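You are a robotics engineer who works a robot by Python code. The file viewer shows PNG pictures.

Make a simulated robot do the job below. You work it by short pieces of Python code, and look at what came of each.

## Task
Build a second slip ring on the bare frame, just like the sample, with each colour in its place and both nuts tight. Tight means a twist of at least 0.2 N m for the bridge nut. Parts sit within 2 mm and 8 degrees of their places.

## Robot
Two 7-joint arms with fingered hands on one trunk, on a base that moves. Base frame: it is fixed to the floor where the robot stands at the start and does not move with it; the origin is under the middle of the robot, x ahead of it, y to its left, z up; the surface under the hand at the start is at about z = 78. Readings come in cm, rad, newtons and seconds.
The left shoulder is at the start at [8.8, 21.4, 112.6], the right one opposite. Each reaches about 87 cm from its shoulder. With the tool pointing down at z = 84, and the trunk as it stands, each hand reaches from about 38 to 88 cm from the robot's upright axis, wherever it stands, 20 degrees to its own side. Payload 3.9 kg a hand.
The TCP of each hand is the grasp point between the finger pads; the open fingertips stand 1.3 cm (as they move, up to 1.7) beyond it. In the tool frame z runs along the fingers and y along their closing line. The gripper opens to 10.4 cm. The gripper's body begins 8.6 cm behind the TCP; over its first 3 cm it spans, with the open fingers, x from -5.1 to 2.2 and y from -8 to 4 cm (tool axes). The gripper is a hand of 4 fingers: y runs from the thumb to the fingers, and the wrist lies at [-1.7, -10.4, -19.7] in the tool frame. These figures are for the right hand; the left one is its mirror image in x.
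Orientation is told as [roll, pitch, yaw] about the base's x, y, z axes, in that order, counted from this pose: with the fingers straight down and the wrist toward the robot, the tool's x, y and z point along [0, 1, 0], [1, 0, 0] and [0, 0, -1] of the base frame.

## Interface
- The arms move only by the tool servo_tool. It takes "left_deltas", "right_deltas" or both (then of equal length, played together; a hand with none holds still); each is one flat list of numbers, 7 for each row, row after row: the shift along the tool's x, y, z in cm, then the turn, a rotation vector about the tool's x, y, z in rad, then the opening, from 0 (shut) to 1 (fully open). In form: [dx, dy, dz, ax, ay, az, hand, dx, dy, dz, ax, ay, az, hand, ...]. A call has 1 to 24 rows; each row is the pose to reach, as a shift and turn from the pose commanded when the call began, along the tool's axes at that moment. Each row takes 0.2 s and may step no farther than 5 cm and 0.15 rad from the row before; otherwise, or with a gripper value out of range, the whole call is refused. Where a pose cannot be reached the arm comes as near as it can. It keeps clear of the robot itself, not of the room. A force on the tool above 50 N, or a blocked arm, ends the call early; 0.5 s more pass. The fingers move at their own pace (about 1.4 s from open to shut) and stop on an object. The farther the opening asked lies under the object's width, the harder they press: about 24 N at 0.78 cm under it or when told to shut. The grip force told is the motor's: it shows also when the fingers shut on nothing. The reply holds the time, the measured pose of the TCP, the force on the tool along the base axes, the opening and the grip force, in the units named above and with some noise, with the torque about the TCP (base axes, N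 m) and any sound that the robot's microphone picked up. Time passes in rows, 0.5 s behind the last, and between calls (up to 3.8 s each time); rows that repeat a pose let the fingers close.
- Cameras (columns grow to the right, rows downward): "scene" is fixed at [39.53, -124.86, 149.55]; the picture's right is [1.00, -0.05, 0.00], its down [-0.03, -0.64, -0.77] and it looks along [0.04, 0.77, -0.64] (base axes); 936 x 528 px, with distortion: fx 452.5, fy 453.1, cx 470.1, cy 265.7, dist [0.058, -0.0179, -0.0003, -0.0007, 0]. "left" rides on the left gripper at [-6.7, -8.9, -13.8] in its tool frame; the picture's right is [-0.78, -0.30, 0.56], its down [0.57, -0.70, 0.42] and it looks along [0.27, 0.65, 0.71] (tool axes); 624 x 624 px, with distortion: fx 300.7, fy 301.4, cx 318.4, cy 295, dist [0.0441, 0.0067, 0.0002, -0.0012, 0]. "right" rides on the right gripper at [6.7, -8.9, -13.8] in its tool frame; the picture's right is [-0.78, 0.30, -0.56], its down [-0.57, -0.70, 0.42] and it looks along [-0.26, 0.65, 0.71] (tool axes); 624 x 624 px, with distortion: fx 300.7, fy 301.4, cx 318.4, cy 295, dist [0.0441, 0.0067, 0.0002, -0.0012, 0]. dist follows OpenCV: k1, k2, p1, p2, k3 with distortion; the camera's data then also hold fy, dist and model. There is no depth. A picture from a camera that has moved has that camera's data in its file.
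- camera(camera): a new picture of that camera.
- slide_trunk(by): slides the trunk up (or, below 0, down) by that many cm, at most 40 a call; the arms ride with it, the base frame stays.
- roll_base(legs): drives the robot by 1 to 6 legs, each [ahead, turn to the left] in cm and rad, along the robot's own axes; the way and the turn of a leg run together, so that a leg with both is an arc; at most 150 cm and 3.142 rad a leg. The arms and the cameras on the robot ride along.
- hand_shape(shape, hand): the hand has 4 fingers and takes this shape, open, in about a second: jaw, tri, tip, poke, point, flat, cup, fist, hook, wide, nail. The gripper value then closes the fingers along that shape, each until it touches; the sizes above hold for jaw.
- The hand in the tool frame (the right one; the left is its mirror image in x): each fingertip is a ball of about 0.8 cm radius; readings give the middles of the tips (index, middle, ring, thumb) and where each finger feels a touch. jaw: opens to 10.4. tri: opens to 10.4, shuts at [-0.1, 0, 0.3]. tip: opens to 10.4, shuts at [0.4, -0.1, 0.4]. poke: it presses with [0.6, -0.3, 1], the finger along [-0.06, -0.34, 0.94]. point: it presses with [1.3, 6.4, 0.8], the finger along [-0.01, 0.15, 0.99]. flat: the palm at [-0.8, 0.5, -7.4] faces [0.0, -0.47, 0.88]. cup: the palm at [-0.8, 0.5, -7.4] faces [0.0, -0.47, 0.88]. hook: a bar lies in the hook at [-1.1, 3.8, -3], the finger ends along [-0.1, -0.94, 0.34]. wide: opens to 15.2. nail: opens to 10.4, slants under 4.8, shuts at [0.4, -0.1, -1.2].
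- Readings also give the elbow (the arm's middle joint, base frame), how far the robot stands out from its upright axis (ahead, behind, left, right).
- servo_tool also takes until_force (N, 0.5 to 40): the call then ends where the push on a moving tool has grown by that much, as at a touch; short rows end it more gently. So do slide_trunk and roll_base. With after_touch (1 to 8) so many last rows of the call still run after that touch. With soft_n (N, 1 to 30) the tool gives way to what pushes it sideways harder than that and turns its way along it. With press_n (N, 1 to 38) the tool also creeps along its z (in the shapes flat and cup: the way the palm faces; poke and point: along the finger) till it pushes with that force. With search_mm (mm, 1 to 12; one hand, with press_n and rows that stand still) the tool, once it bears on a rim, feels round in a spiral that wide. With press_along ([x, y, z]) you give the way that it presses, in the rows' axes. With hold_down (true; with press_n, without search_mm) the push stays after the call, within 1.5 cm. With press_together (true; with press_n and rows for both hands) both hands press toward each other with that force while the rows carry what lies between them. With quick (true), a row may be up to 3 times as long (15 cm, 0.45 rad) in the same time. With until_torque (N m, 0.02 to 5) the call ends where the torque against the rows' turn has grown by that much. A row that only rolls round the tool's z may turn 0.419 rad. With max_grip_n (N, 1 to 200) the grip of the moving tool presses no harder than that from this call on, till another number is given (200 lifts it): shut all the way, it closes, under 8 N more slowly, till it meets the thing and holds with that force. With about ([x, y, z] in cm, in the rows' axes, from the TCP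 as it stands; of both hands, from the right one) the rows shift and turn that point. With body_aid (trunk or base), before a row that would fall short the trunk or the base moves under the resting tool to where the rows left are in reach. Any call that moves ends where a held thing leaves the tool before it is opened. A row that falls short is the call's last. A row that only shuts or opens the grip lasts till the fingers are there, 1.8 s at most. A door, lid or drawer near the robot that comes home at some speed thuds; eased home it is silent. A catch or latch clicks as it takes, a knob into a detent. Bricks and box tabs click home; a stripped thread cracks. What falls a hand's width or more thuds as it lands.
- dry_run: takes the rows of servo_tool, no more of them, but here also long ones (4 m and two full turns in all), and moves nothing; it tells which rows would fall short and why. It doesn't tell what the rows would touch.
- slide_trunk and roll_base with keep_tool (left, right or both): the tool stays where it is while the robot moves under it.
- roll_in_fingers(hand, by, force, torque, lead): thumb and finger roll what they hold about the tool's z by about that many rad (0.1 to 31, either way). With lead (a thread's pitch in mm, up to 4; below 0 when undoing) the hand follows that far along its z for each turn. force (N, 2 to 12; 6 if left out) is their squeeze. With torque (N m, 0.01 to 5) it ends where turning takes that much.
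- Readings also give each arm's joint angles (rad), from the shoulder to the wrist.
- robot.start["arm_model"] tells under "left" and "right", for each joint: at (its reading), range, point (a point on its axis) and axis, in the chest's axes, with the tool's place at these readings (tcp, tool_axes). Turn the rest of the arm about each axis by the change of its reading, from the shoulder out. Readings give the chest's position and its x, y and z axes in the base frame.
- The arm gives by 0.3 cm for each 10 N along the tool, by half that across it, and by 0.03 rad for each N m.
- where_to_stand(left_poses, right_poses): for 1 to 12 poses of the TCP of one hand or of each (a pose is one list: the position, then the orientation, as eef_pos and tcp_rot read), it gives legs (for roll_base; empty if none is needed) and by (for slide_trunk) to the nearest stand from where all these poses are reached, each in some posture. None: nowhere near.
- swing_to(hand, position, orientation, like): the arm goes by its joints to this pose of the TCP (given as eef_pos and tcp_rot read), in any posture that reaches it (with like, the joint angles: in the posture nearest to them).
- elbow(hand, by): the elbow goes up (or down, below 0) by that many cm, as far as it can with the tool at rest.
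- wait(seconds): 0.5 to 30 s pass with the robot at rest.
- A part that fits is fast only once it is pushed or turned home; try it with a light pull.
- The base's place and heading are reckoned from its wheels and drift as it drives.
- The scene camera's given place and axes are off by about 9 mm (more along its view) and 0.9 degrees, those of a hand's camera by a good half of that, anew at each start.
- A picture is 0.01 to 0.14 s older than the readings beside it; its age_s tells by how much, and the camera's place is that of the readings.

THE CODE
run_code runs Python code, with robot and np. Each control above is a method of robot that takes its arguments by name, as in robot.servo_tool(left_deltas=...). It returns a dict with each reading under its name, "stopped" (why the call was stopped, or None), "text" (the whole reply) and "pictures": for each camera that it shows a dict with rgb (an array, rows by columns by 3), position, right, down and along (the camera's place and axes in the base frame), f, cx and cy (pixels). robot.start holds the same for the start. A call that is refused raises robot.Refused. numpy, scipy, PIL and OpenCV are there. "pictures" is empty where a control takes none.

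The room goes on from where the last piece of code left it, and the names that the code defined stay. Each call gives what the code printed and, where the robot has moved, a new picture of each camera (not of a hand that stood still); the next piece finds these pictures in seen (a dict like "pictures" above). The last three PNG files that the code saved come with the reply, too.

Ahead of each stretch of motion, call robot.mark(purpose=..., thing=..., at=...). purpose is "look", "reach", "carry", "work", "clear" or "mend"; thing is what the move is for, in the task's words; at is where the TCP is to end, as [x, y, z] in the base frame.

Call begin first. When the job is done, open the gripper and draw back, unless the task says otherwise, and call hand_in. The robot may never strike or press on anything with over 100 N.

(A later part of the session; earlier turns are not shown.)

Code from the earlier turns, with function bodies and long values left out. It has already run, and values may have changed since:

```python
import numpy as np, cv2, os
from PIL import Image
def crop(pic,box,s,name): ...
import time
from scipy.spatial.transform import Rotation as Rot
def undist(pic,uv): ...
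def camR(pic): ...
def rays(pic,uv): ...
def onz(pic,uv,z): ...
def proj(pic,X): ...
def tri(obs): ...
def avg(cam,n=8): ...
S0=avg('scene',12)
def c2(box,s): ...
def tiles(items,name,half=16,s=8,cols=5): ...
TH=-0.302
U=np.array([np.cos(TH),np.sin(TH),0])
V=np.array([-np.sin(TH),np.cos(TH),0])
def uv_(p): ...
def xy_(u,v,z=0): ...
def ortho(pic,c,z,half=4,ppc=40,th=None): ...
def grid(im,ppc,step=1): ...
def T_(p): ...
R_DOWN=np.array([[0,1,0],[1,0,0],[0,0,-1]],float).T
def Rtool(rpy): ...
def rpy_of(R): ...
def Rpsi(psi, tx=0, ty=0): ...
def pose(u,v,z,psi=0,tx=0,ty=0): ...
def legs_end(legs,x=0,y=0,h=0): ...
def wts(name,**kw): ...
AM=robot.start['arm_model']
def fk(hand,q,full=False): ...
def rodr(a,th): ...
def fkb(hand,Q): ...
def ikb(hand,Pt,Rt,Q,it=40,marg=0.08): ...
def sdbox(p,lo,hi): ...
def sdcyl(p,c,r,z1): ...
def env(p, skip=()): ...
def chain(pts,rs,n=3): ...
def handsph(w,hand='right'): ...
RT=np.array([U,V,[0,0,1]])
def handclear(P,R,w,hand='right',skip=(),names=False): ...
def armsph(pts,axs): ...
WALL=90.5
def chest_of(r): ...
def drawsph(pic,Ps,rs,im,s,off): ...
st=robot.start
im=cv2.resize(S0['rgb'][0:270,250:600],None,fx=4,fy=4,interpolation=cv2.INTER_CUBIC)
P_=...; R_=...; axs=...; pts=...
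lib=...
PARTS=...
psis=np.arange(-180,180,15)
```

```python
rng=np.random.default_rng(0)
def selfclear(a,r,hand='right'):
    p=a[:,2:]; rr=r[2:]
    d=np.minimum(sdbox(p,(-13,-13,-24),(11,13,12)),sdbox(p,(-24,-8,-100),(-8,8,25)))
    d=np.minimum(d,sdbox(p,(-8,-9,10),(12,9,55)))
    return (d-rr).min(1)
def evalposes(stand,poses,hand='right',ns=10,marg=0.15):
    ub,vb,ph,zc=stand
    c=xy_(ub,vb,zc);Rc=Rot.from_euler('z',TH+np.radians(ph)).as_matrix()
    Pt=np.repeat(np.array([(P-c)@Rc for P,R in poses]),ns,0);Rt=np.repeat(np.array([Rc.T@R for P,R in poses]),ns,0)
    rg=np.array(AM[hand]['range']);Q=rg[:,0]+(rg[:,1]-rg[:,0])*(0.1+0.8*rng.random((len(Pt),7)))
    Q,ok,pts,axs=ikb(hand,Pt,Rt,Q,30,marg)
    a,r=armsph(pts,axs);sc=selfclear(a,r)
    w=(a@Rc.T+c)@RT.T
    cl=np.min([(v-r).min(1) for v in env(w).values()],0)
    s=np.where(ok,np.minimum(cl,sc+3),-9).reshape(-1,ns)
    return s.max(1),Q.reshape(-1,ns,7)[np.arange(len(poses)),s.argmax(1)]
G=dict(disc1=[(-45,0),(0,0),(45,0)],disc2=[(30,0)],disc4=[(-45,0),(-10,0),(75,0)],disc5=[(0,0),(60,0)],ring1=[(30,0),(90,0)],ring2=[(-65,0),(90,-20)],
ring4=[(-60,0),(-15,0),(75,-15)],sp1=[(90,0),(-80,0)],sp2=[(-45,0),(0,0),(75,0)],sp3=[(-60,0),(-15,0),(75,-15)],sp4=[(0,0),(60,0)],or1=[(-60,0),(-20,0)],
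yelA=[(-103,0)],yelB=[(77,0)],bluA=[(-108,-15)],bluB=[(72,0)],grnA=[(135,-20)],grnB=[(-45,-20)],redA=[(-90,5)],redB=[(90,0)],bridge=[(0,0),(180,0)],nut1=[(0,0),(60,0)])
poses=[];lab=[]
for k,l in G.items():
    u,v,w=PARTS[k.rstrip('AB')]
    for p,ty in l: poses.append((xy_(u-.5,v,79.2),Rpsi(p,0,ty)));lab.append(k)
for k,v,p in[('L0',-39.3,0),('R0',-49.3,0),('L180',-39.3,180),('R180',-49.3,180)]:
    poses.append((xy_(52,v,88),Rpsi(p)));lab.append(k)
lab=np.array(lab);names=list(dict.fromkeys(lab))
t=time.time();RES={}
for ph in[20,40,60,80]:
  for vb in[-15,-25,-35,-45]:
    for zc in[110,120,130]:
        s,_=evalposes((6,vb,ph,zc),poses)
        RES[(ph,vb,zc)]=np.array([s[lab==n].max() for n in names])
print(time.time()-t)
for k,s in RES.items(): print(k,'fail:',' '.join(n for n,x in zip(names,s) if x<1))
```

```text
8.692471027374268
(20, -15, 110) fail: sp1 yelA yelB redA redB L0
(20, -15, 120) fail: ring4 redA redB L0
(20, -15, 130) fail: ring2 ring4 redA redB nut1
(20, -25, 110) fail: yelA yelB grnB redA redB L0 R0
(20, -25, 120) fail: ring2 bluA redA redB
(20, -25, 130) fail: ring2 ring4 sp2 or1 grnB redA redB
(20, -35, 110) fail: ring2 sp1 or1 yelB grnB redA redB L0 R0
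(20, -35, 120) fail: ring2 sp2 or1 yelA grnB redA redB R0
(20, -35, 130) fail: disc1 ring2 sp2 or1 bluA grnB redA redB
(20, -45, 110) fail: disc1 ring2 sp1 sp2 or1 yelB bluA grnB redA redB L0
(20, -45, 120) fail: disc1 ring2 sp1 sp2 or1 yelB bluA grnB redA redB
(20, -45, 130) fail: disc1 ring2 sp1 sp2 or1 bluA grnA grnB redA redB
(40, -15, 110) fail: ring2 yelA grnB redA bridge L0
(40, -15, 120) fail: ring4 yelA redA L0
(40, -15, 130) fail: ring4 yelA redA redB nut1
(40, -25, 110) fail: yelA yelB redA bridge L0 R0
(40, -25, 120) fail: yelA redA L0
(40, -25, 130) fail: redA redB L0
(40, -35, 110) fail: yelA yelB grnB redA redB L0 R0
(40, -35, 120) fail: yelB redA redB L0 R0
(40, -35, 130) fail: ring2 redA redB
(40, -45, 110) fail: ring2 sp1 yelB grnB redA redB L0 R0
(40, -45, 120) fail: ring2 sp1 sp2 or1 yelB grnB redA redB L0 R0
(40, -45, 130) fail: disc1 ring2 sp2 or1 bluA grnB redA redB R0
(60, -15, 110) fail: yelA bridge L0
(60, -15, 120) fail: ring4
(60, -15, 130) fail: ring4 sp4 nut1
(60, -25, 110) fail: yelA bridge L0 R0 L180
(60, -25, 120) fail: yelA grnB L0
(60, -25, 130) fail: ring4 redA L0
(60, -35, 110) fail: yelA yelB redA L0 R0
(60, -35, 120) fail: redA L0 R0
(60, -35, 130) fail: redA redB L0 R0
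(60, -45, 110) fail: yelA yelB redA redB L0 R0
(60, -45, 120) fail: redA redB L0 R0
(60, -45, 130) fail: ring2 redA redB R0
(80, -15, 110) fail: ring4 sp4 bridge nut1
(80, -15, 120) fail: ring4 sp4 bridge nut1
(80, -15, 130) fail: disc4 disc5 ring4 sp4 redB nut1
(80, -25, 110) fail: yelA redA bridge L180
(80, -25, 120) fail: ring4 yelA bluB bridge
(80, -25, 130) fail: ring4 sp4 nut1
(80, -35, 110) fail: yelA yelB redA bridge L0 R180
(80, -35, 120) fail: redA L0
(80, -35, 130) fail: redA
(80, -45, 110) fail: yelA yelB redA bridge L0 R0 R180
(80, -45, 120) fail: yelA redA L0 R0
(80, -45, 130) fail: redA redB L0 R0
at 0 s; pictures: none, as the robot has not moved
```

```python
G=dict(disc1=[(-45,0),(0,0),(45,0)],disc2=[(15,0),(45,0)],disc4=[(-45,0),(-10,0),(75,0)],disc5=[(0,0),(-45,0)],ring1=[(30,0),(90,0)],ring2=[(-65,0),(90,-20)],
ring4=[(-60,0),(-35,0),(-15,0)],sp1=[(90,0),(-80,0)],sp2=[(-45,0),(0,0),(75,0)],sp3=[(-60,0),(-15,0)],sp4=[(0,0),(-45,0)],or1=[(-60,0),(-20,0)],
yelA=[(-103,0)],yelB=[(77,0)],bluB=[(72,0)],grnA=[(135,-20)],grnB=[(-45,-20)],redA=[(-90,5)],redB=[(90,0)],redT=[(90,-20)],bridge=[(0,0)],bridgeB=[(180,0)],nut1=[(0,0),(-45,0)],nut2=[(45,0),(90,0)])
poses=[];lab=[]
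for k,l in G.items():
    u,v,w=PARTS[k.rstrip('ABT')]
    for p,ty in l: poses.append((xy_(u-.5,v,79.2),Rpsi(p,0,ty)));lab.append(k)
for k,v,p in[('L0',-39.3,0),('R0',-49.3,0),('L180',-39.3,180),('R180',-49.3,180)]:
    poses.append((xy_(52,v,91),Rpsi(p)));lab.append(k)
lab=np.array(lab);names=list(dict.fromkeys(lab))
t=time.time()
zs=[110,117,124,131,138]
for ub,vb,ph in[(6,-18,35),(6,-22,45),(3,-22,45),(6,-26,45),(6,-22,55),(3,-26,60),(6,-28,60),(4,-30,75),(4,-35,85)]:
    M=[]
    for zc in zs:
        s,_=evalposes((ub,vb,ph,zc),poses,ns=50,marg=0.12)
        M.append([s[lab==n].max() for n in names])
    M=np.array(M)
    print((ub,vb,ph),' '.join(n+':'+''.join('x' if m>1 else '.' for m in M[:,i]) for i,n in enumerate(names) if not (M[:4,i]>1).all()))
print(time.time()-t)
```

```text
(6, -18, 35) ring4:xxx.. yelA:..xxx redA:..... redB:xx... bridge:..xxx L0:...xx
(6, -22, 45) ring4:xxx.. yelA:..xxx redA:..... redB:xxx.. bridge:..xxx bridgeB:.xxxx L0:...xx
(3, -22, 45) ring4:xx... yelA:..xxx redA:..... redB:xx... bridge:..xxx L0:..xxx
(6, -26, 45) yelA:..xxx redA:..... redB:xxx.. bridge:...xx L0:...xx R0:..xxx
(6, -22, 55) ring4:xxx.. yelA:..xxx redA:xx... bridge:..xxx bridgeB:.xxxx L0:..xxx
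(3, -26, 60) ring4:xxx.. yelA:..xxx redA:..... redB:xxx.. bridge:..xxx L0:..xxx
(6, -28, 60) yelA:..xxx redA:..... redB:xxx.. bridge:...xx bridgeB:.xxxx L0:....x R0:.xxxx
(4, -30, 75) ring4:xxx.. yelA:..xxx yelB:.xxxx redA:xx... redB:xxx.. bridge:..xxx bridgeB:.xxxx L0:..xxx
(4, -35, 85) ring4:xxx.. yelA:..xxx redA:x.... redB:xxx.. bridge:..xxx bridgeB:.xxxx L0:..xxx
38.90876078605652
at 0 s; pictures: none, as the robot has not moved
```

```python
tgt=xy_(3,-26);hd=TH+np.radians(60)
a1=np.arctan2(-tgt[1],-tgt[0]);d=np.hypot(*tgt[:2])
legs=[[0,float(a1)],[-float(d),0],[0,float(hd-a1)]]
print(legs)
# sweep check with the trunk 15 cm up
for hand in['right','left']:
    _,_,pts,axs=fkb(hand,np.array([st[hand+'_joint angles']]));a,r=armsph(pts,axs)
    s=handsph(10.4,hand);P_=np.array(st[hand+'_eef_pos']);R_=Rtool(st[hand+'_tcp_rot'])
    X=np.vstack([a[0]+st['chest position'],P_+s[:,:3]@R_.T])+[0,0,15];rr=np.r_[r,s[:,3]]
    m=99
    for i in range(3):
        for f in np.linspace(0,1,20):
            x,y,h=legs_end(legs[:i]+[[legs[i][0]*f,legs[i][1]*f]])
            p=(X@Rot.from_euler('z',h).as_matrix().T+[x,y,0])@RT.T
            m=min(m,min((v-rr).min() for v in env(p).values()))
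    print(hand,m)
    assert m>2.5
robot.mark(purpose='reach',thing='orange spacer (take the stand at the frame)',at=[float(x) for x in xy_(62,-13,122)])
r=robot.slide_trunk(by=15);print(r['text'])
r=robot.roll_base(legs=legs);print(r['text'])
LAST=r
```

```text
[[0, 1.3836729322117958], [-26.172504656604804, 0], [0, -0.6384753810151982]]
right 3.9236463339991605
left 23.283752108713117
time: 2.4
left_eef_pos: [60.2, -8.47, 129.4]
left_tcp_rot: [0.0, -0.001, -0.001]
left_contact_force: [-0.2, -0.5, 0.2]
left_wrist_torque: [-0.02, 0.01, 0.02]
left_opening: 10.36
left_gripper_force: 0.0
left_shape: jaw
left_fingertips: [[-1.15, 5.89, 0.3], [1.03, 5.93, 0.36], [3.51, 6.01, 0.02], [-0.06, -6.02, 0.14]]
left_joint angles: [2.068, 0.604, -1.396, 1.11, -1.602, 1.438, -2.178]
left_elbow: [33.63, 23.11, 142.91]
right_eef_pos: [41.06, -44.86, 122.2]
right_tcp_rot: [-0.001, 0.0, -0.001]
right_contact_force: [-0.1, -0.6, 0.5]
right_wrist_torque: [0.02, 0.02, -0.02]
right_opening: 10.35
right_gripper_force: 0.1
right_shape: jaw
right_fingertips: [[1.23, 5.91, 0.26], [-1.05, 6.01, 0.41], [-3.58, 6.0, -0.04], [0.04, -6.02, 0.13]]
right_joint angles: [-0.047, 1.148, 0.819, 2.257, 1.377, -1.833, 0.36]
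right_elbow: [7.98, -49.54, 114.53]
trunk travel left (down, up): [-70.0, 24.0]
robot x, y, heading: [0.09, 0.05, 0.002]
stands out: [67.9, 23.5, 29.8, 56.8]
chest position: [0.13, 0.03, 124.81]
chest axes: [[1.0, 0.0, -0.0005], [0.0, 1.0, 0.0003], [0.0005, -0.0003, 1.0]]
time: 9.9
left_eef_pos: [44.87, 8.43, 129.54]
left_tcp_rot: [0.0, 0.001, 0.727]
left_contact_force: [0.1, 0.3, -0.3]
left_wrist_torque: [0.0, 0.0, -0.02]
left_opening: 10.36
left_gripper_force: 0.0
left_shape: jaw
left_fingertips: [[-1.15, 5.89, 0.3], [1.03, 5.93, 0.36], [3.51, 6.01, 0.02], [-0.06, -6.02, 0.14]]
left_joint angles: [2.07, 0.604, -1.396, 1.11, -1.602, 1.44, -2.178]
left_elbow: [4.36, 14.12, 143.01]
right_eef_pos: [54.79, -31.5, 122.44]
right_tcp_rot: [0.0, -0.001, 0.727]
right_contact_force: [1.1, 0.7, -0.2]
right_wrist_torque: [0.02, -0.01, 0.0]
right_opening: 10.35
right_gripper_force: 0.1
right_shape: jaw
right_fingertips: [[1.23, 5.91, 0.26], [-1.05, 6.01, 0.41], [-3.58, 6.0, -0.04], [0.04, -6.02, 0.13]]
right_joint angles: [-0.045, 1.15, 0.819, 2.257, 1.377, -1.833, 0.36]
right_elbow: [33.59, -56.72, 114.88]
trunk travel left (down, up): [-70.0, 24.0]
robot x, y, heading: [-5.34, -25.3, 0.728]
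stands out: [67.8, 24.0, 29.8, 56.8]
chest position: [-5.49, -25.3, 124.81]
chest axes: [[0.7471, 0.6647, 0.0001], [-0.6647, 0.7471, 0.0007], [0.0004, -0.0006, 1.0]]
at 10 s; pictures: scene, right, left
```

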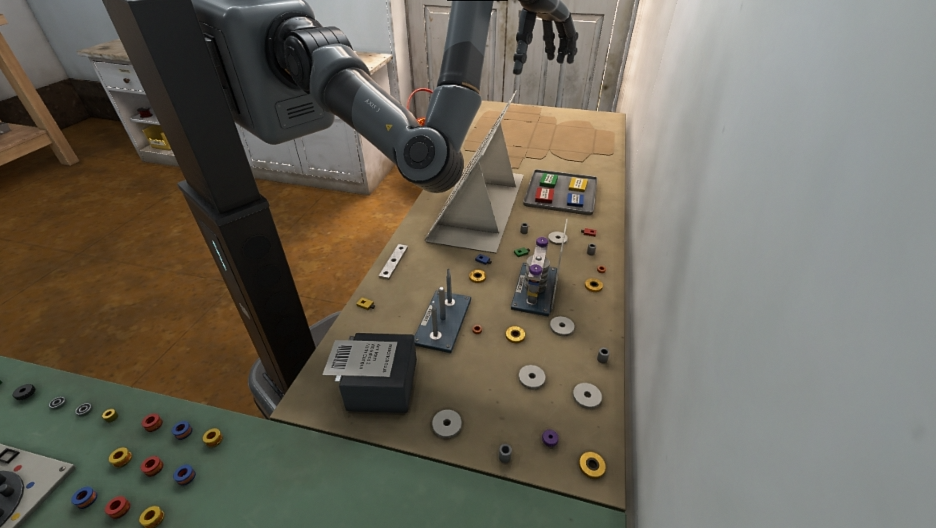

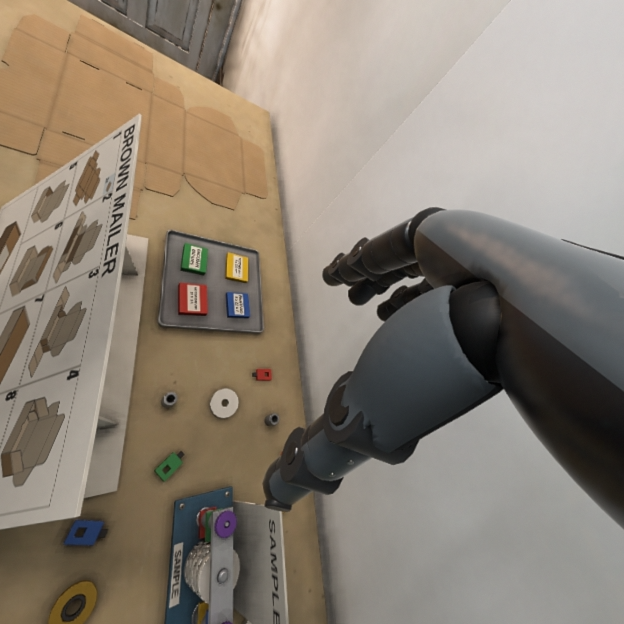

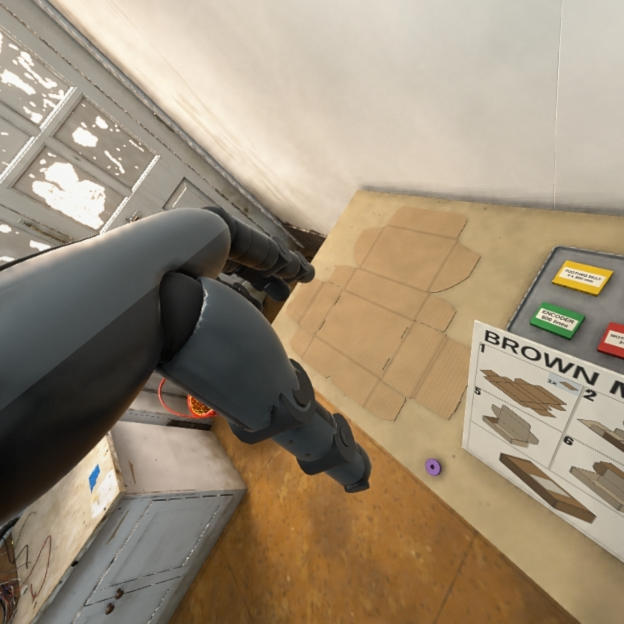

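```python
lib2=r'''
from scipy.spatial.transform import Slerp
from scipy.interpolate import BSpline
def cur():
    return np.array(LAST['right_eef_pos'],float),Rtool(LAST['right_tcp_rot'])
def curq(): return np.array(LAST['right_joint angles'],float)
def Tt(p): return np.r_[uv_(p),p[2]]
def psi_of(R):
    y=R[:,1]; return (np.degrees(np.arctan2(y[1],y[0])-TH)+180)%360-180
def wp(u,v,z,psi,tx=0,ty=0): return np.array([u,v,z,psi,tx,ty],float)
def wp_of(P,R,near=None):
    e=Rot.from_matrix(R_DOWN.T@Rot.from_euler('z',-TH).as_matrix()@R).as_euler('ZXY',degrees=True)
    psi=-e[0]
    if near is not None: psi=near+(psi-near+180)%360-180
    return np.r_[Tt(P),psi,e[1],e[2]]
def PR(w): return xy_(*w[:3]),Rot.from_euler('z',TH+np.radians(w[3])).as_matrix()@R_DOWN@Rot.from_euler('XY',w[4:6],degrees=True).as_matrix()
def dense(ws,blend=6):
    ws=[np.array(w,float) for w in ws];out=[ws[0]]
    def seg(a,b): return max(np.linalg.norm((b-a)[:3]),np.linalg.norm((b-a)[3:])*0.3,1e-6)
    for i in range(1,len(ws)-1):
        a,b,c=ws[i-1],ws[i],ws[i+1]
        bl=blend[i-1] if hasattr(blend,'__len__') else blend
        fa=min(bl/seg(a,b),.5 if i>1 else 1);fc=min(bl/seg(b,c),.5 if i<len(ws)-2 else 1)
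        p0=b+(a-b)*fa;p2=b+(c-b)*fc
        out+=[out[-1]+(p0-out[-1])*t for t in np.linspace(0,1,20)[1:]]
        out+=[(1-t)**2*p0+2*t*(1-t)*b+t*t*p2 for t in np.linspace(0,1,20)[1:]]
    out+=[out[-1]+(ws[-1]-out[-1])*t for t in np.linspace(0,1,20)[1:]]
    return np.array(out)
def timed(ws,step=3.6,rstep=7.6,blend=6,ease=(2,2)):
    D=dense(ws,blend);d=np.diff(D,axis=0)
    c=np.maximum(np.linalg.norm(d[:,:3],axis=1)/step,np.linalg.norm(d[:,3:],axis=1)/rstep)+1e-9
    s=np.r_[0,np.cumsum(c)];L=s[-1]
    n=1
    while True:
        v=np.array([min(1,(i+1)/(ease[0]+1),(n-i)/(ease[1]+1)) for i in range(n)])
        if v.sum()>=L:break
        n+=1
    ss=np.cumsum(v)/v.sum()*L
    return np.stack([np.interp(ss,s,D[:,j]) for j in range(6)],1)
def rows_for(W,P0,R0,op):
    op=np.broadcast_to(op,(len(W),));rows=[]
    for w,o in zip(W,op):
        P,R=PR(w);rows+=list(R0.T@(P-P0))+list(Rot.from_matrix(R0.T@R).as_rotvec())+[o]
    return [float(x) for x in rows]
def chestPR():
    return np.array(LAST['chest position'],float),np.array(LAST['chest axes'],float).T
def armclear(Q):
    c,Rc=chestPR();_,_,pts,axs=fkb('right',np.atleast_2d(Q));a,r=armsph(pts,axs)
    w=(a@Rc.T+c)@RT.T;o=env(w);ks=list(o);M=np.array([(o[k]-r).min(1) for k in ks])
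    return M.min(0),[ks[i] for i in M.argmin(0)],selfclear(a,r),w[:,4]
def simq(W,q0=None,cen=0.0):
    q=(curq() if q0 is None else np.array(q0,float))[None];c,Rc=chestPR();out=[];oks=[]
    rg=np.array(AM['right']['range'])
    for w in W:
        P,R=PR(w)
        q=q-cen*((q-rg.mean(1))/(np.ptp(rg,axis=1)/2))**5
        q,ok,_,_=ikb('right',((P-c)@Rc)[None],(Rc.T@R)[None],q,12,0.03);out.append(q[0]);oks.append(ok[0])
    return np.array(out),np.array(oks)
def preview(W,w=4,skip=(),q0=None,every=3):
    Q,ok=simq(W,q0,.05);cl,nm,sc,el=armclear(Q)
    hc=[handclear(*PR(x),w,skip=skip,names=True) for x in W]
    for i in list(range(0,len(W)-1,every))+[len(W)-1]:
        print(i,W[i].round(1),'hand',hc[i][0],hc[i][1],'arm',cl[i].round(1),nm[i],'self',sc[i].round(1),'elb',el[i].round(0),Q[i].round(1),'' if ok[i] else 'FAIL')
    print('min hand',min(hc),'min arm',cl.min().round(1),'ok',ok.all())
    return Q
def family(w,ns=300):
    c,Rc=chestPR();P,R=PR(w);rg=np.array(AM['right']['range'])
    Q=rg[:,0]+(rg[:,1]-rg[:,0])*rng.random((ns,7))
    Q,ok,_,_=ikb('right',np.tile((P-c)@Rc,(ns,1)),np.tile(Rc.T@R,(ns,1,1)),Q,50,.1)
    Q=Q[ok]
    if not len(Q): return Q
    cl,nm,sc,el=armclear(Q);return Q[(cl>1)&(sc>-2)]
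def showfam(w):
    Q=family(w);keep=[]
    if not len(Q): print(w,'none');return
    for q in Q[np.argsort(Q[:,2])]:
        if all(np.abs(q-k).max()>0.6 for k in keep):keep.append(q)
    cl,nm,sc,el=armclear(np.array(keep));print(w)
    for i,q in enumerate(keep):print('   ',q.round(2),'arm',cl[i].round(0),nm[i],'self',sc[i].round(0),'elb',el[i].round(0))
'''
exec(lib2)
np.set_printoptions(suppress=True,linewidth=200)
w0=wp_of(*cur());print(w0,np.abs(PR(w0)[1]-cur()[1]).max())
print(np.abs(PR(wp_of(*PR(wp(1,2,3,40,10,-20))))[1]-PR(wp(1,2,3,40,10,-20))[1]).max())
for w in [wp(52,-44.3,89,0),wp(52,-39.3,89,30),wp(52,-39.3,89,180),wp(60,-44.4,79,45),wp(84.3,-68,79,-30),wp(82.5,-24,79,-65),wp(80.5,-3,79,90)]: showfam(w)
W=timed([w0,wp(60,-40,100,45),wp(60,-44.4,84,45)]);preview(W);
```

```text
[ 61.67945252 -13.77821602 122.44        58.95735712  -0.05729578   0.        ] 1.1102230246251565e-16
2.7755575615628914e-17
[ 52.  -44.3  89.    0.    0.    0. ]
    [ 0.07  2.34 -1.92  2.31 -0.94 -0.75 -2.9 ] arm 17.0 frame self 15.0 elb [ 44. -44. 143.]
    [-0.56  2.36 -1.37  2.31 -0.88 -0.89 -2.7 ] arm 17.0 frame self 15.0 elb [ 47. -39. 142.]
    [ 2.85  1.57  1.54  2.2  -0.88 -0.86 -2.83] arm 17.0 frame self 15.0 elb [ 47. -42. 142.]
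    [ 2.13  1.44  2.1   2.22 -0.87 -1.04 -2.6 ] arm 17.0 frame self 15.0 elb [ 51. -35. 140.]
    [ 0.92  0.05  2.23  2.41 -0.15 -1.64 -1.27] arm 7.0 sign self 7.0 elb [ 37. -12. 106.]
    [ 0.53 -0.3   2.38  2.38 -2.72  1.58  2.02] arm 15.0 printer self 0.0 elb [ 25. -17.  99.]
    [ 1.52  0.97  2.4   2.28 -0.69 -1.36 -2.16] arm 17.0 frame self 14.0 elb [ 53. -21. 129.]
[ 52.  -39.3  89.   30.    0.    0. ]
    [-0.02  2.34 -1.7   2.22 -1.34 -0.72 -2.9 ] arm 16.0 frame self 15.0 elb [ 44. -43. 143.]
    [-0.89  2.46 -1.02  2.22 -1.14 -1.02 -2.74] arm 16.0 frame self 14.0 elb [ 49. -34. 140.]
    [-1.05 -0.02  0.9   2.21 -2.    1.    2.59] arm 15.0 frame self 2.0 elb [ 10. -52. 109.]
    [ 2.72  1.55  1.75  2.11 -1.25 -0.85 -2.9 ] arm 16.0 frame self 15.0 elb [ 48. -41. 142.]
    [ 0.42 -0.3   2.22  2.32 -2.64  1.83  1.71] arm 14.0 table self -1.0 elb [ 24. -20.  98.]
    [ 1.03  0.21  2.25  2.33 -0.3  -1.9  -1.82] arm 4.0 sign self 9.0 elb [ 42. -11. 110.]
    [ 1.91  1.3   2.3   2.15 -1.1  -1.2  -2.72] arm 16.0 frame self 15.0 elb [ 53. -30. 138.]
[ 52.  -39.3  89.  180.    0.    0. ]
    [ 1.45  2.27 -2.47  1.75 -0.98  1.28  0.31] arm 13.0 card self 16.0 elb [ 43. -51. 134.]
    [ 1.7   2.44 -2.43  2.07  1.96 -1.41 -2.4 ] arm 12.0 sign self 15.0 elb [ 40. -54. 131.]
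    [ 0.59  2.16 -1.82  1.82 -0.66  1.11  0.16] arm 13.0 card self 16.0 elb [ 46. -47. 137.]
    [ 0.77  2.19 -1.71  2.08  2.35 -1.12 -2.58] arm 11.0 sign self 16.0 elb [ 45. -47. 138.]
    [-0.1   2.19 -1.25  1.85 -0.43  1.03  0.02] arm 13.0 card self 16.0 elb [ 47. -43. 139.]
    [ 0.09  2.19 -1.11  2.04  2.57 -1.03 -2.71] arm 11.0 sign self 16.0 elb [ 47. -43. 140.]
    [-0.78  2.42 -0.81  1.91  0.03  0.96 -0.3 ] arm 13.0 card self 14.0 elb [ 49. -35. 141.]
    [-1.05  1.16  0.52  1.69 -1.38  1.68  0.54] arm 12.0 card self 16.0 elb [ 38. -58. 122.]
    [-1.01  1.05  0.62  2.07  1.75 -1.76 -2.23] arm 13.0 sign self 15.0 elb [ 36. -58. 120.]
    [ 2.87  1.67  2.02  1.75 -0.42  0.99 -0.01] arm 13.0 card self 15.0 elb [ 48. -42. 140.]
    [ 1.07  0.15  2.07  2.12  1.52  1.91 -1.26] arm 3.0 sign self 8.0 elb [ 41. -10. 111.]
    [ 1.16  0.25  2.16  1.73 -1.61 -1.79  2.25] arm 1.0 sign self 10.0 elb [ 43. -10. 114.]
    [ 2.86  1.64  2.31  1.93  2.6  -0.97 -2.77] arm 11.0 sign self 15.0 elb [ 48. -41. 141.]
    [ 1.62  0.66  2.37  2.07  1.03  1.26 -1.08] arm 13.0 card self 12.0 elb [ 49. -13. 130.]
    [ 2.22  1.38  2.38  1.88  0.08  0.9  -0.4 ] arm 13.0 card self 14.0 elb [ 51. -32. 141.]
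[ 60.  -44.4  79.   45.    0.    0. ]
    [ 0.8   1.9  -2.47  1.57 -1.77 -0.73 -2.63] arm 5.0 frame self 17.0 elb [ 49. -45. 132.]
    [ 0.83  1.96 -2.47  1.95  1.75  0.69 -0.03] arm 5.0 frame self 17.0 elb [ 48. -46. 133.]
    [ 0.15  1.95 -1.78  1.98  1.8   0.7  -0.02] arm 5.0 frame self 17.0 elb [ 49. -46. 133.]
    [ 0.13  1.92 -1.78  1.6  -1.75 -0.71 -2.63] arm 5.0 frame self 17.0 elb [ 49. -46. 132.]
    [-0.68  1.96 -0.95  1.97  1.86  0.72 -0.02] arm 5.0 frame self 17.0 elb [ 49. -46. 133.]
    [-0.69  1.91 -0.94  1.59 -1.72 -0.7  -2.62] arm 5.0 frame self 17.0 elb [ 49. -46. 132.]
    [-1.05  0.56  0.55  1.57 -1.35  0.63  2.01] arm 4.0 printer self 10.0 elb [ 23. -59. 113.]
    [-1.05  0.49  0.58  1.95  1.29 -0.69 -0.56] arm 5.0 frame self 9.0 elb [ 22. -58. 112.]
    [-0.58  0.08  1.15  1.61 -1.99  1.21  1.94] arm 3.0 printer self 5.0 elb [ 20. -47. 100.]
    [-0.41 -0.02  1.15  1.94  0.88 -1.37 -0.93] arm 5.0 frame self 4.0 elb [ 21. -42.  98.]
    [ 2.87  1.93  1.78  1.83  1.79  0.71 -0.01] arm 5.0 frame self 16.0 elb [ 49. -46. 133.]
    [ 2.87  1.96  1.78  1.45 -1.78 -0.7  -2.6 ] arm 5.0 frame self 17.0 elb [ 49. -46. 132.]
    [ 0.42  0.08  1.93  1.83  0.24 -1.79 -1.54] arm 5.0 frame self 6.0 elb [ 35. -24.  98.]
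    [ 0.13 -0.02  1.95  1.69 -2.61  1.68  1.52] arm 3.0 printer self 4.0 elb [ 28. -30.  96.]
    [ 0.83  0.51  2.37  1.69 -0.37 -1.75 -2.06] arm 1.0 sign self 11.0 elb [ 47. -20. 108.]
    [ 2.23  1.97  2.44  1.47 -1.84 -0.68 -2.6 ] arm 5.0 frame self 17.0 elb [ 48. -46. 132.]
    [ 2.17  1.92  2.46  1.86  1.76  0.71 -0.01] arm 5.0 frame self 17.0 elb [ 49. -45. 133.]
[ 84.3 -68.   79.  -30.    0.    0. ] none
[ 82.5 -24.   79.  -65.    0.    0. ]
    [ 1.18  1.14 -2.47  0.72 -1.09  0.93 -1.17] arm 3.0 card self 15.0 elb [ 54. -25. 123.]
    [ 1.26  1.15 -2.44  1.14  1.73 -0.89  2.44] arm 3.0 card self 15.0 elb [ 54. -25. 124.]
    [ 0.93  1.29 -1.82  1.15  1.36 -1.12  2.44] arm 3.0 card self 16.0 elb [ 54. -31. 121.]
    [ 0.9   1.25 -1.72  0.71 -1.64  1.12 -1.13] arm 3.0 card self 16.0 elb [ 54. -30. 120.]
    [ 0.54  1.25 -1.15  1.12  1.04 -1.32  2.35] arm 3.0 card self 16.0 elb [ 53. -34. 117.]
    [ 0.62  1.22 -1.05  0.73 -2.07  1.28 -1.17] arm 3.0 card self 16.0 elb [ 53. -32. 117.]
    [ 0.3   1.03 -0.54  1.04  0.63 -1.49  2.17] arm 3.0 card self 15.0 elb [ 50. -35. 110.]
    [ 0.39  1.09 -0.41  0.78 -2.52  1.42 -1.28] arm 3.0 card self 16.0 elb [ 52. -34. 113.]
    [ 0.3   0.67  0.07  0.9   0.01 -1.54  1.87] arm 3.0 card self 12.0 elb [ 46. -30. 104.]
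    [ 0.32  0.58  0.64  0.99  2.75  1.53 -1.69] arm 3.0 card self 12.0 elb [ 45. -30. 104.]
    [ 1.17  0.36  2.17  1.13  1.2   0.8  -2.04] arm 1.0 sign self 11.0 elb [ 46. -11. 115.]
[80.5 -3.  79.  90.   0.   0. ] none
0 [ 61.6 -14.6 121.7  58.5  -0.1   0. ] hand 17.5 sign arm 20.0 frame self 16.8 elb [ 48. -45. 114.] [-0.1  1.1  0.8  2.3  1.4 -1.8  0.4] 
3 [ 61.2 -21.5 115.8  54.9  -0.    0. ] hand 13.0 sign arm 16.0 frame self 15.0 elb [ 42. -49. 109.] [-0.3  0.9  1.   2.4  1.3 -1.8  0.2] 
6 [ 60.7 -29.2 109.2  50.8  -0.    0. ] hand 11.4 sign arm 12.8 printer self 11.8 elb [ 33. -51. 105.] [-0.5  0.6  1.1  2.5  1.2 -1.7 -0. ] 
9 [ 60.2 -36.8 102.6  46.7  -0.    0. ] hand 11.5 card arm 14.1 printer self 8.5 elb [ 25. -51. 103.] [-0.6  0.3  1.2  2.4  1.2 -1.6 -0.3] 
12 [ 60.  -41.7  93.8  45.    0.    0. ] hand 7.3 frame arm 14.6 printer self 6.0 elb [ 20. -50. 102.] [-0.7  0.2  1.1  2.3  1.1 -1.5 -0.5] 
15 [ 60.  -44.1  85.1  45.    0.    0. ] hand 4.5 frame arm 11.1 frame self 5.0 elb [ 19. -48. 101.] [-0.6  0.1  1.   2.1  1.  -1.3 -0.7] 
16 [ 60.  -44.4  84.   45.    0.    0. ] hand 4.4 frame arm 10.0 frame self 5.0 elb [ 19. -48. 101.] [-0.6  0.1  1.   2.1  1.  -1.3 -0.7] 
min hand (np.float64(4.4), 'frame') min arm 10.0 ok True
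at 10 s; pictures: none, as the robot has not moved
```

```python
lib3=r'''
def brief(r):
    P,R=np.array(r['right_eef_pos']),Rtool(r['right_tcp_rot'])
    print('t',r['time'],'wp',wp_of(P,R).round(2),'F',r['right_contact_force'],'T',r['right_wrist_torque'],'open',r['right_opening'],'grip',r['right_gripper_force'],'stopped',r['stopped'])
    print('   q',r['right_joint angles'],'elbow',Tt(np.array(r['right_elbow'])).round(0),'chestz',r['chest position'][2],'tips',r['right_fingertips'])
    std=set(robot.start.keys())
    ex={k:v for k,v in r.items() if k not in std}
    if ex: print('   extra',ex)
def servo(rows,**kw):
    global LAST
    r=robot.servo_tool(right_deltas=rows,**kw);LAST=r;LOG.append({k:v for k,v in r.items() if k!='pictures'});brief(r);return r
def mark(p,thing,w): robot.mark(purpose=p,thing=thing,at=[round(float(x),1) for x in xy_(*w[:3])])
def snap(name,n=3):
    p=avg('right',n);p['name']=name;p['read']={k:v for k,v in LAST.items() if k not in('pictures','text')};PICS[name]=p;return p
'''
exec(lib3);LOG=[];PICS={}
snap('s0')
mark('reach','orange spacer',wp(60,-44.4,78.5,45))
LAST=robot.hand_shape(shape='nail',hand='right');brief(LAST)
W=timed([wp_of(*cur()),wp(58,-41,102,40)])
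rows=rows_for(W,*cur(),np.linspace(1,.3,len(W)))
print(robot.dry_run(right_deltas=rows)['text'])
Q=preview(W,every=20)
servo(rows);snap('s1');
```

```text
t 10.8 wp [ 61.64 -13.74 122.46  58.9   -0.06   0.  ] F [-0.1, 0.8, -0.7] T [0.0, 0.01, 0.01] open 9.81 grip 0.1 stopped None
   q [-0.045, 1.15, 0.819, 2.257, 1.377, -1.833, 0.36] elbow [ 49. -44. 115.] chestz 124.68 tips [[1.24, 5.77, 0.31], [-1.11, -0.26, -4.17], [-2.97, -0.75, -4.97], [0.04, -6.02, 0.13]]
right hand would fall short: row 8 (row 8: joint 1, 4 at its end (1 is at the shoulder); short by 1.2 cm and 0.017 rad; another posture of the arm reaches the last pose; with body_aid the robot looks for a place from which the rows are in reach)
right fingertips at the last pose, as now bent (base frame): [[48.1, -53.1, 101.6], [43.3, -57.6, 106.1], [43.7, -59.5, 106.8], [37.7, -58.7, 101.8]]
0 [ 61.5 -14.6 121.8  58.3  -0.1   0. ] hand 17.5 sign arm 19.9 frame self 16.8 elb [ 48. -45. 114.] [-0.1  1.1  0.9  2.3  1.4 -1.8  0.4] 
11 [ 58. -41. 102.  40.   0.   0.] hand 13.5 frame arm 13.3 table self 6.7 elb [ 27. -41.  97.] [-0.3  0.1  1.4  2.5  0.9 -2.  -0.4] 
min hand (np.float64(11.4), 'sign') min arm 8.1 ok False
t 13.3 wp [ 59.47 -30.99 109.51  47.1    0.46   0.17] F [0.1, -0.2, -0.6] T [0.01, 0.01, 0.0] open 6.16 grip 16.6 stopped None
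   q [-1.159, 0.747, 1.26, 2.51, 1.487, -1.199, 0.122] elbow [ 27. -61. 120.] chestz 124.66 tips [[0.99, 2.95, -0.4], [-1.14, -0.36, -4.73], [-3.03, -0.67, -5.55], [0.09, -3.17, -0.43]]
   extra {'right hand out of reach, approached as far as the arm can': 'row 8 (row 8: joint 1, 4 at its end (1 is at the shoulder); short by 2.3 cm and 0.017 rad)', "right joints allow a turn about the tool's z of": [0.0, -2.443]}
at 13 s; pictures: scene, right
```

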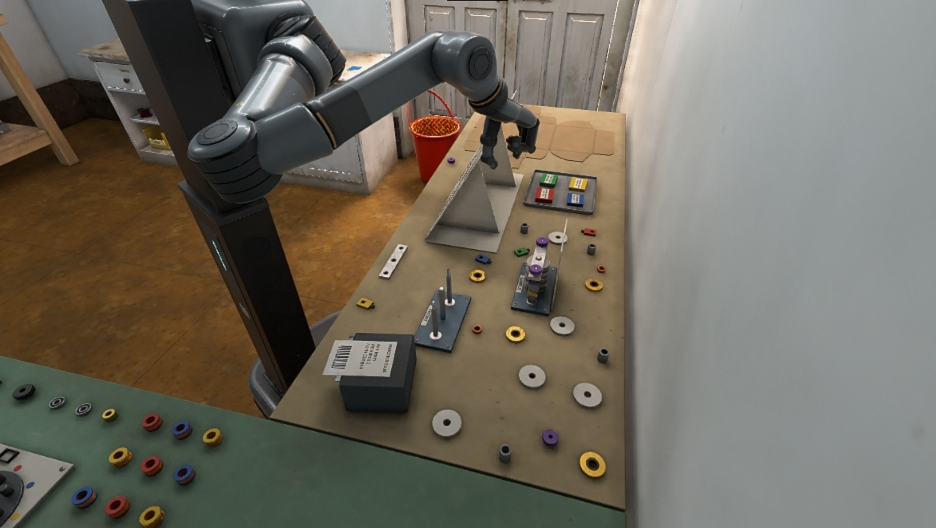

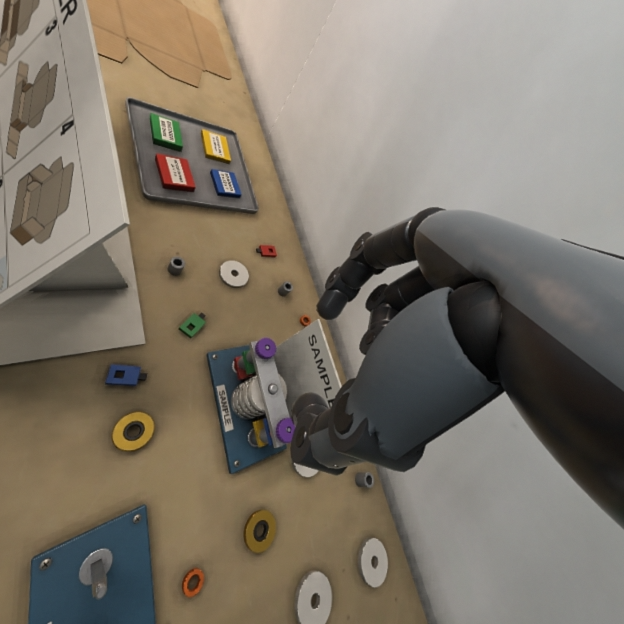

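```python
def dry(W,P0=None,R0=None):
    if P0 is None: P0,R0=cur()
    t=robot.dry_run(right_deltas=rows_for(W,P0,R0,.3))['text']
    return t.split('\n')[0]
w0=wp_of(*cur())
for mid in [wp(63,-36,102,47),wp(66,-37,103,47),wp(68,-38,103,47),wp(64,-37,103,60)]:
    for end in [wp(60,-44.4,92,45),wp(62,-44.4,92,50),wp(60,-44.4,82,45)]:
        W=timed([w0,mid,end]);print(mid[:4],end[:4],len(W),dry(W))
```

```text
[ 63. -36. 102.  47.] [ 60.  -44.4  92.   45. ] 9 every row is in reach
[ 63. -36. 102.  47.] [ 62.  -44.4  92.   50. ] 9 every row is in reach
[ 63. -36. 102.  47.] [ 60.  -44.4  82.   45. ] 11 every row is in reach
[ 66. -37. 103.  47.] [ 60.  -44.4  92.   45. ] 9 every row is in reach
[ 66. -37. 103.  47.] [ 62.  -44.4  92.   50. ] 9 every row is in reach
[ 66. -37. 103.  47.] [ 60.  -44.4  82.   45. ] 12 every row is in reach
[ 68. -38. 103.  47.] [ 60.  -44.4  92.   45. ] 10 every row is in reach
[ 68. -38. 103.  47.] [ 62.  -44.4  92.   50. ] 10 every row is in reach
[ 68. -38. 103.  47.] [ 60.  -44.4  82.   45. ] 12 every row is in reach
[ 64. -37. 103.  60.] [ 60.  -44.4  92.   45. ] 9 every row is in reach
[ 64. -37. 103.  60.] [ 62.  -44.4  92.   50. ] 9 every row is in reach
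[ 64. -37. 103.  60.] [ 60.  -44.4  82.   45. ] 11 every row is in reach
at 13 s; pictures: scene
```

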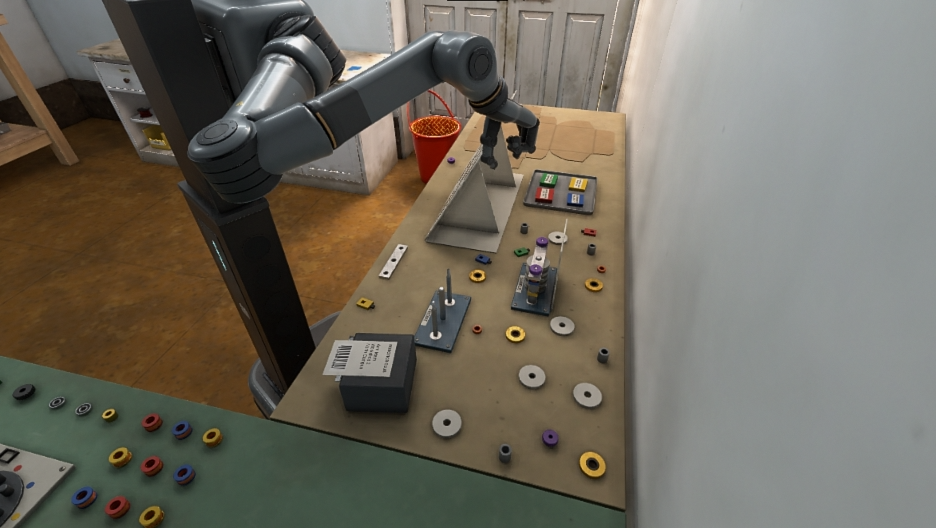

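```python
lib3+=r'''
def go(ws,op,w=None,skip=(),minclear=0.5,blend=6,step=3.6,rstep=7.6,ease=(2,2),hold=0,**kw):
    P0,R0=cur();w0=wp_of(P0,R0,ws[0][3])
    W=timed([w0]+list(ws),step,rstep,blend,ease)
    if hold: W=np.vstack([W]+[W[-1:]]*hold)
    assert len(W)<=24,len(W)
    ops=op(len(W)) if callable(op) else op
    rows=rows_for(W,P0,R0,ops)
    D=dense([w0]+list(ws),blend)
    wd=LAST['right_opening'] if w is None else w
    hc=min(handclear(*PR(x),wd,skip=skip,names=True) for x in D[::2])
    t=robot.dry_run(right_deltas=rows)['text'].split('\n')[0]
    print('rows',len(W),'clear',hc,t)
    assert t.startswith('every row') and hc[0]>=minclear
    r=servo(rows,**kw);print('   arm clear',[x[0] for x in armclear(curq())[:2]]);return r
'''
exec(lib3)
go([wp(63,-37,102,47),wp(60,-44.4,92,45)],.3);snap('s2');
```

```text
rows 9 clear (np.float64(5.7), 'frame') every row is in reach
t 15.6 wp [ 60.16 -44.52  92.01  45.15  -0.34   0.34] F [0.4, 0.7, -0.2] T [0.01, -0.01, 0.0] open 3.04 grip 0.0 stopped None
   q [-0.897, 0.271, 1.007, 2.201, 1.25, -1.227, -0.525] elbow [ 19. -55. 107.] chestz 124.71 tips [[0.88, 2.1, -1.21], [-1.07, -0.34, -4.56], [-3.06, -0.71, -5.33], [0.09, -2.37, -1.3]]
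   extra {"right joints allow a turn about the tool's z of": [4.712, -3.142]}
   arm clear [np.float64(17.68702091303443), 'printer']
at 16 s; pictures: scene, right
```

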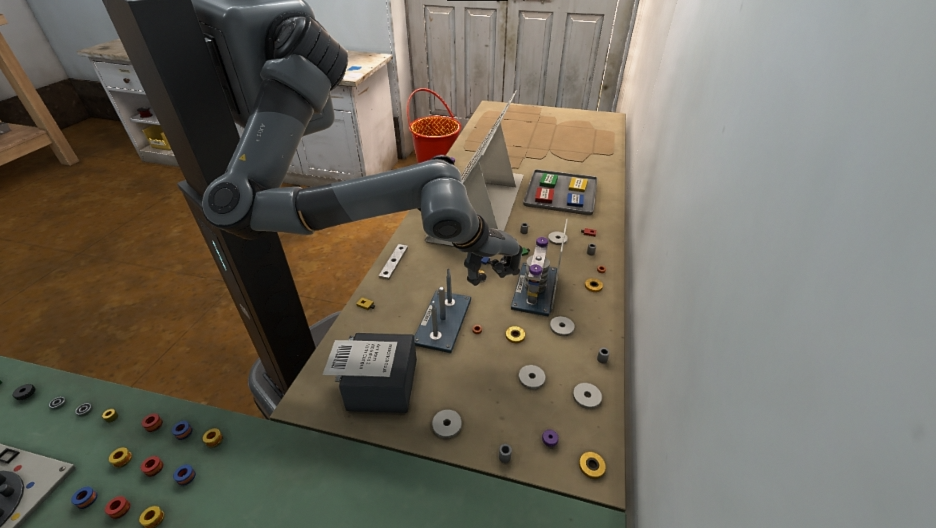

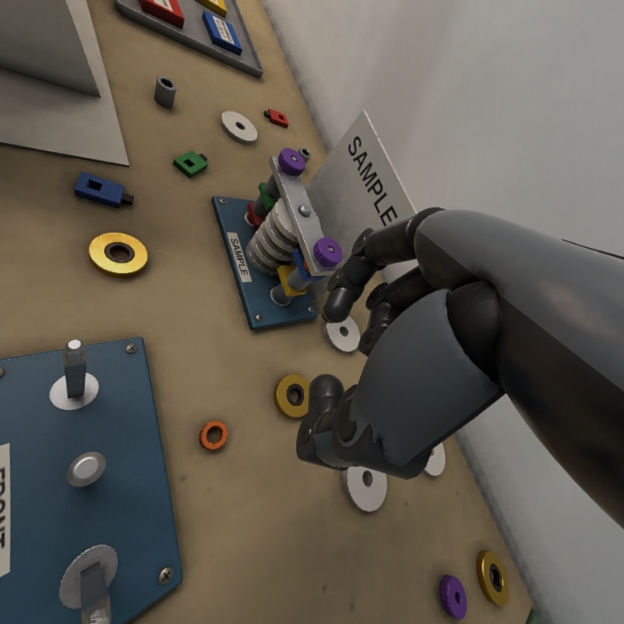

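```python
def view(pic,target,fov_cm,n=1000,up=(0,0,1)):
    # virtual upright camera at the same place
    p=np.array(pic['position']);a=np.array(target)-p;d=np.linalg.norm(a);a/=d
    r=np.cross(a,up);r/=np.linalg.norm(r);dn=np.cross(a,r)
    g=((np.arange(n)+.5)/n-.5)*fov_cm
    X=p+a*d+g[None,:,None]*r+g[:,None,None]*dn
    q=proj(pic,X.reshape(-1,3)).reshape(n,n,2).astype(np.float32)
    return cv2.remap(pic['rgb'],q[...,0],q[...,1],cv2.INTER_LANCZOS4)
def gam(im,g=.7): return (255*(im/255.)**g).astype(np.uint8)
s2=PICS['s2']
Image.fromarray(gam(view(s2,xy_(69,-28.6,83),18))).save('a.png')
crop(s2,(0,320,240,624),4,'b.png')
crop(s2,(270,200,450,490),4,'c.png')
ps=[robot.camera(camera='right')['pictures']['right'] for i in range(4)]
for p in ps: print(p['position'],p['along'],p['right'])
```

```text
[ 33.2  -58.71 105.66] [ 0.699   0.072  -0.7115] [ 0.6227 -0.5505  0.556 ]
[ 33.2  -58.71 105.66] [ 0.699   0.072  -0.7115] [ 0.6227 -0.5505  0.556 ]
[ 33.2  -58.71 105.66] [ 0.699   0.072  -0.7115] [ 0.6227 -0.5505  0.556 ]
[ 33.2  -58.71 105.66] [ 0.699   0.072  -0.7115] [ 0.6227 -0.5505  0.556 ]
at 16 s; pictures: a.png, b.png, c.png
```

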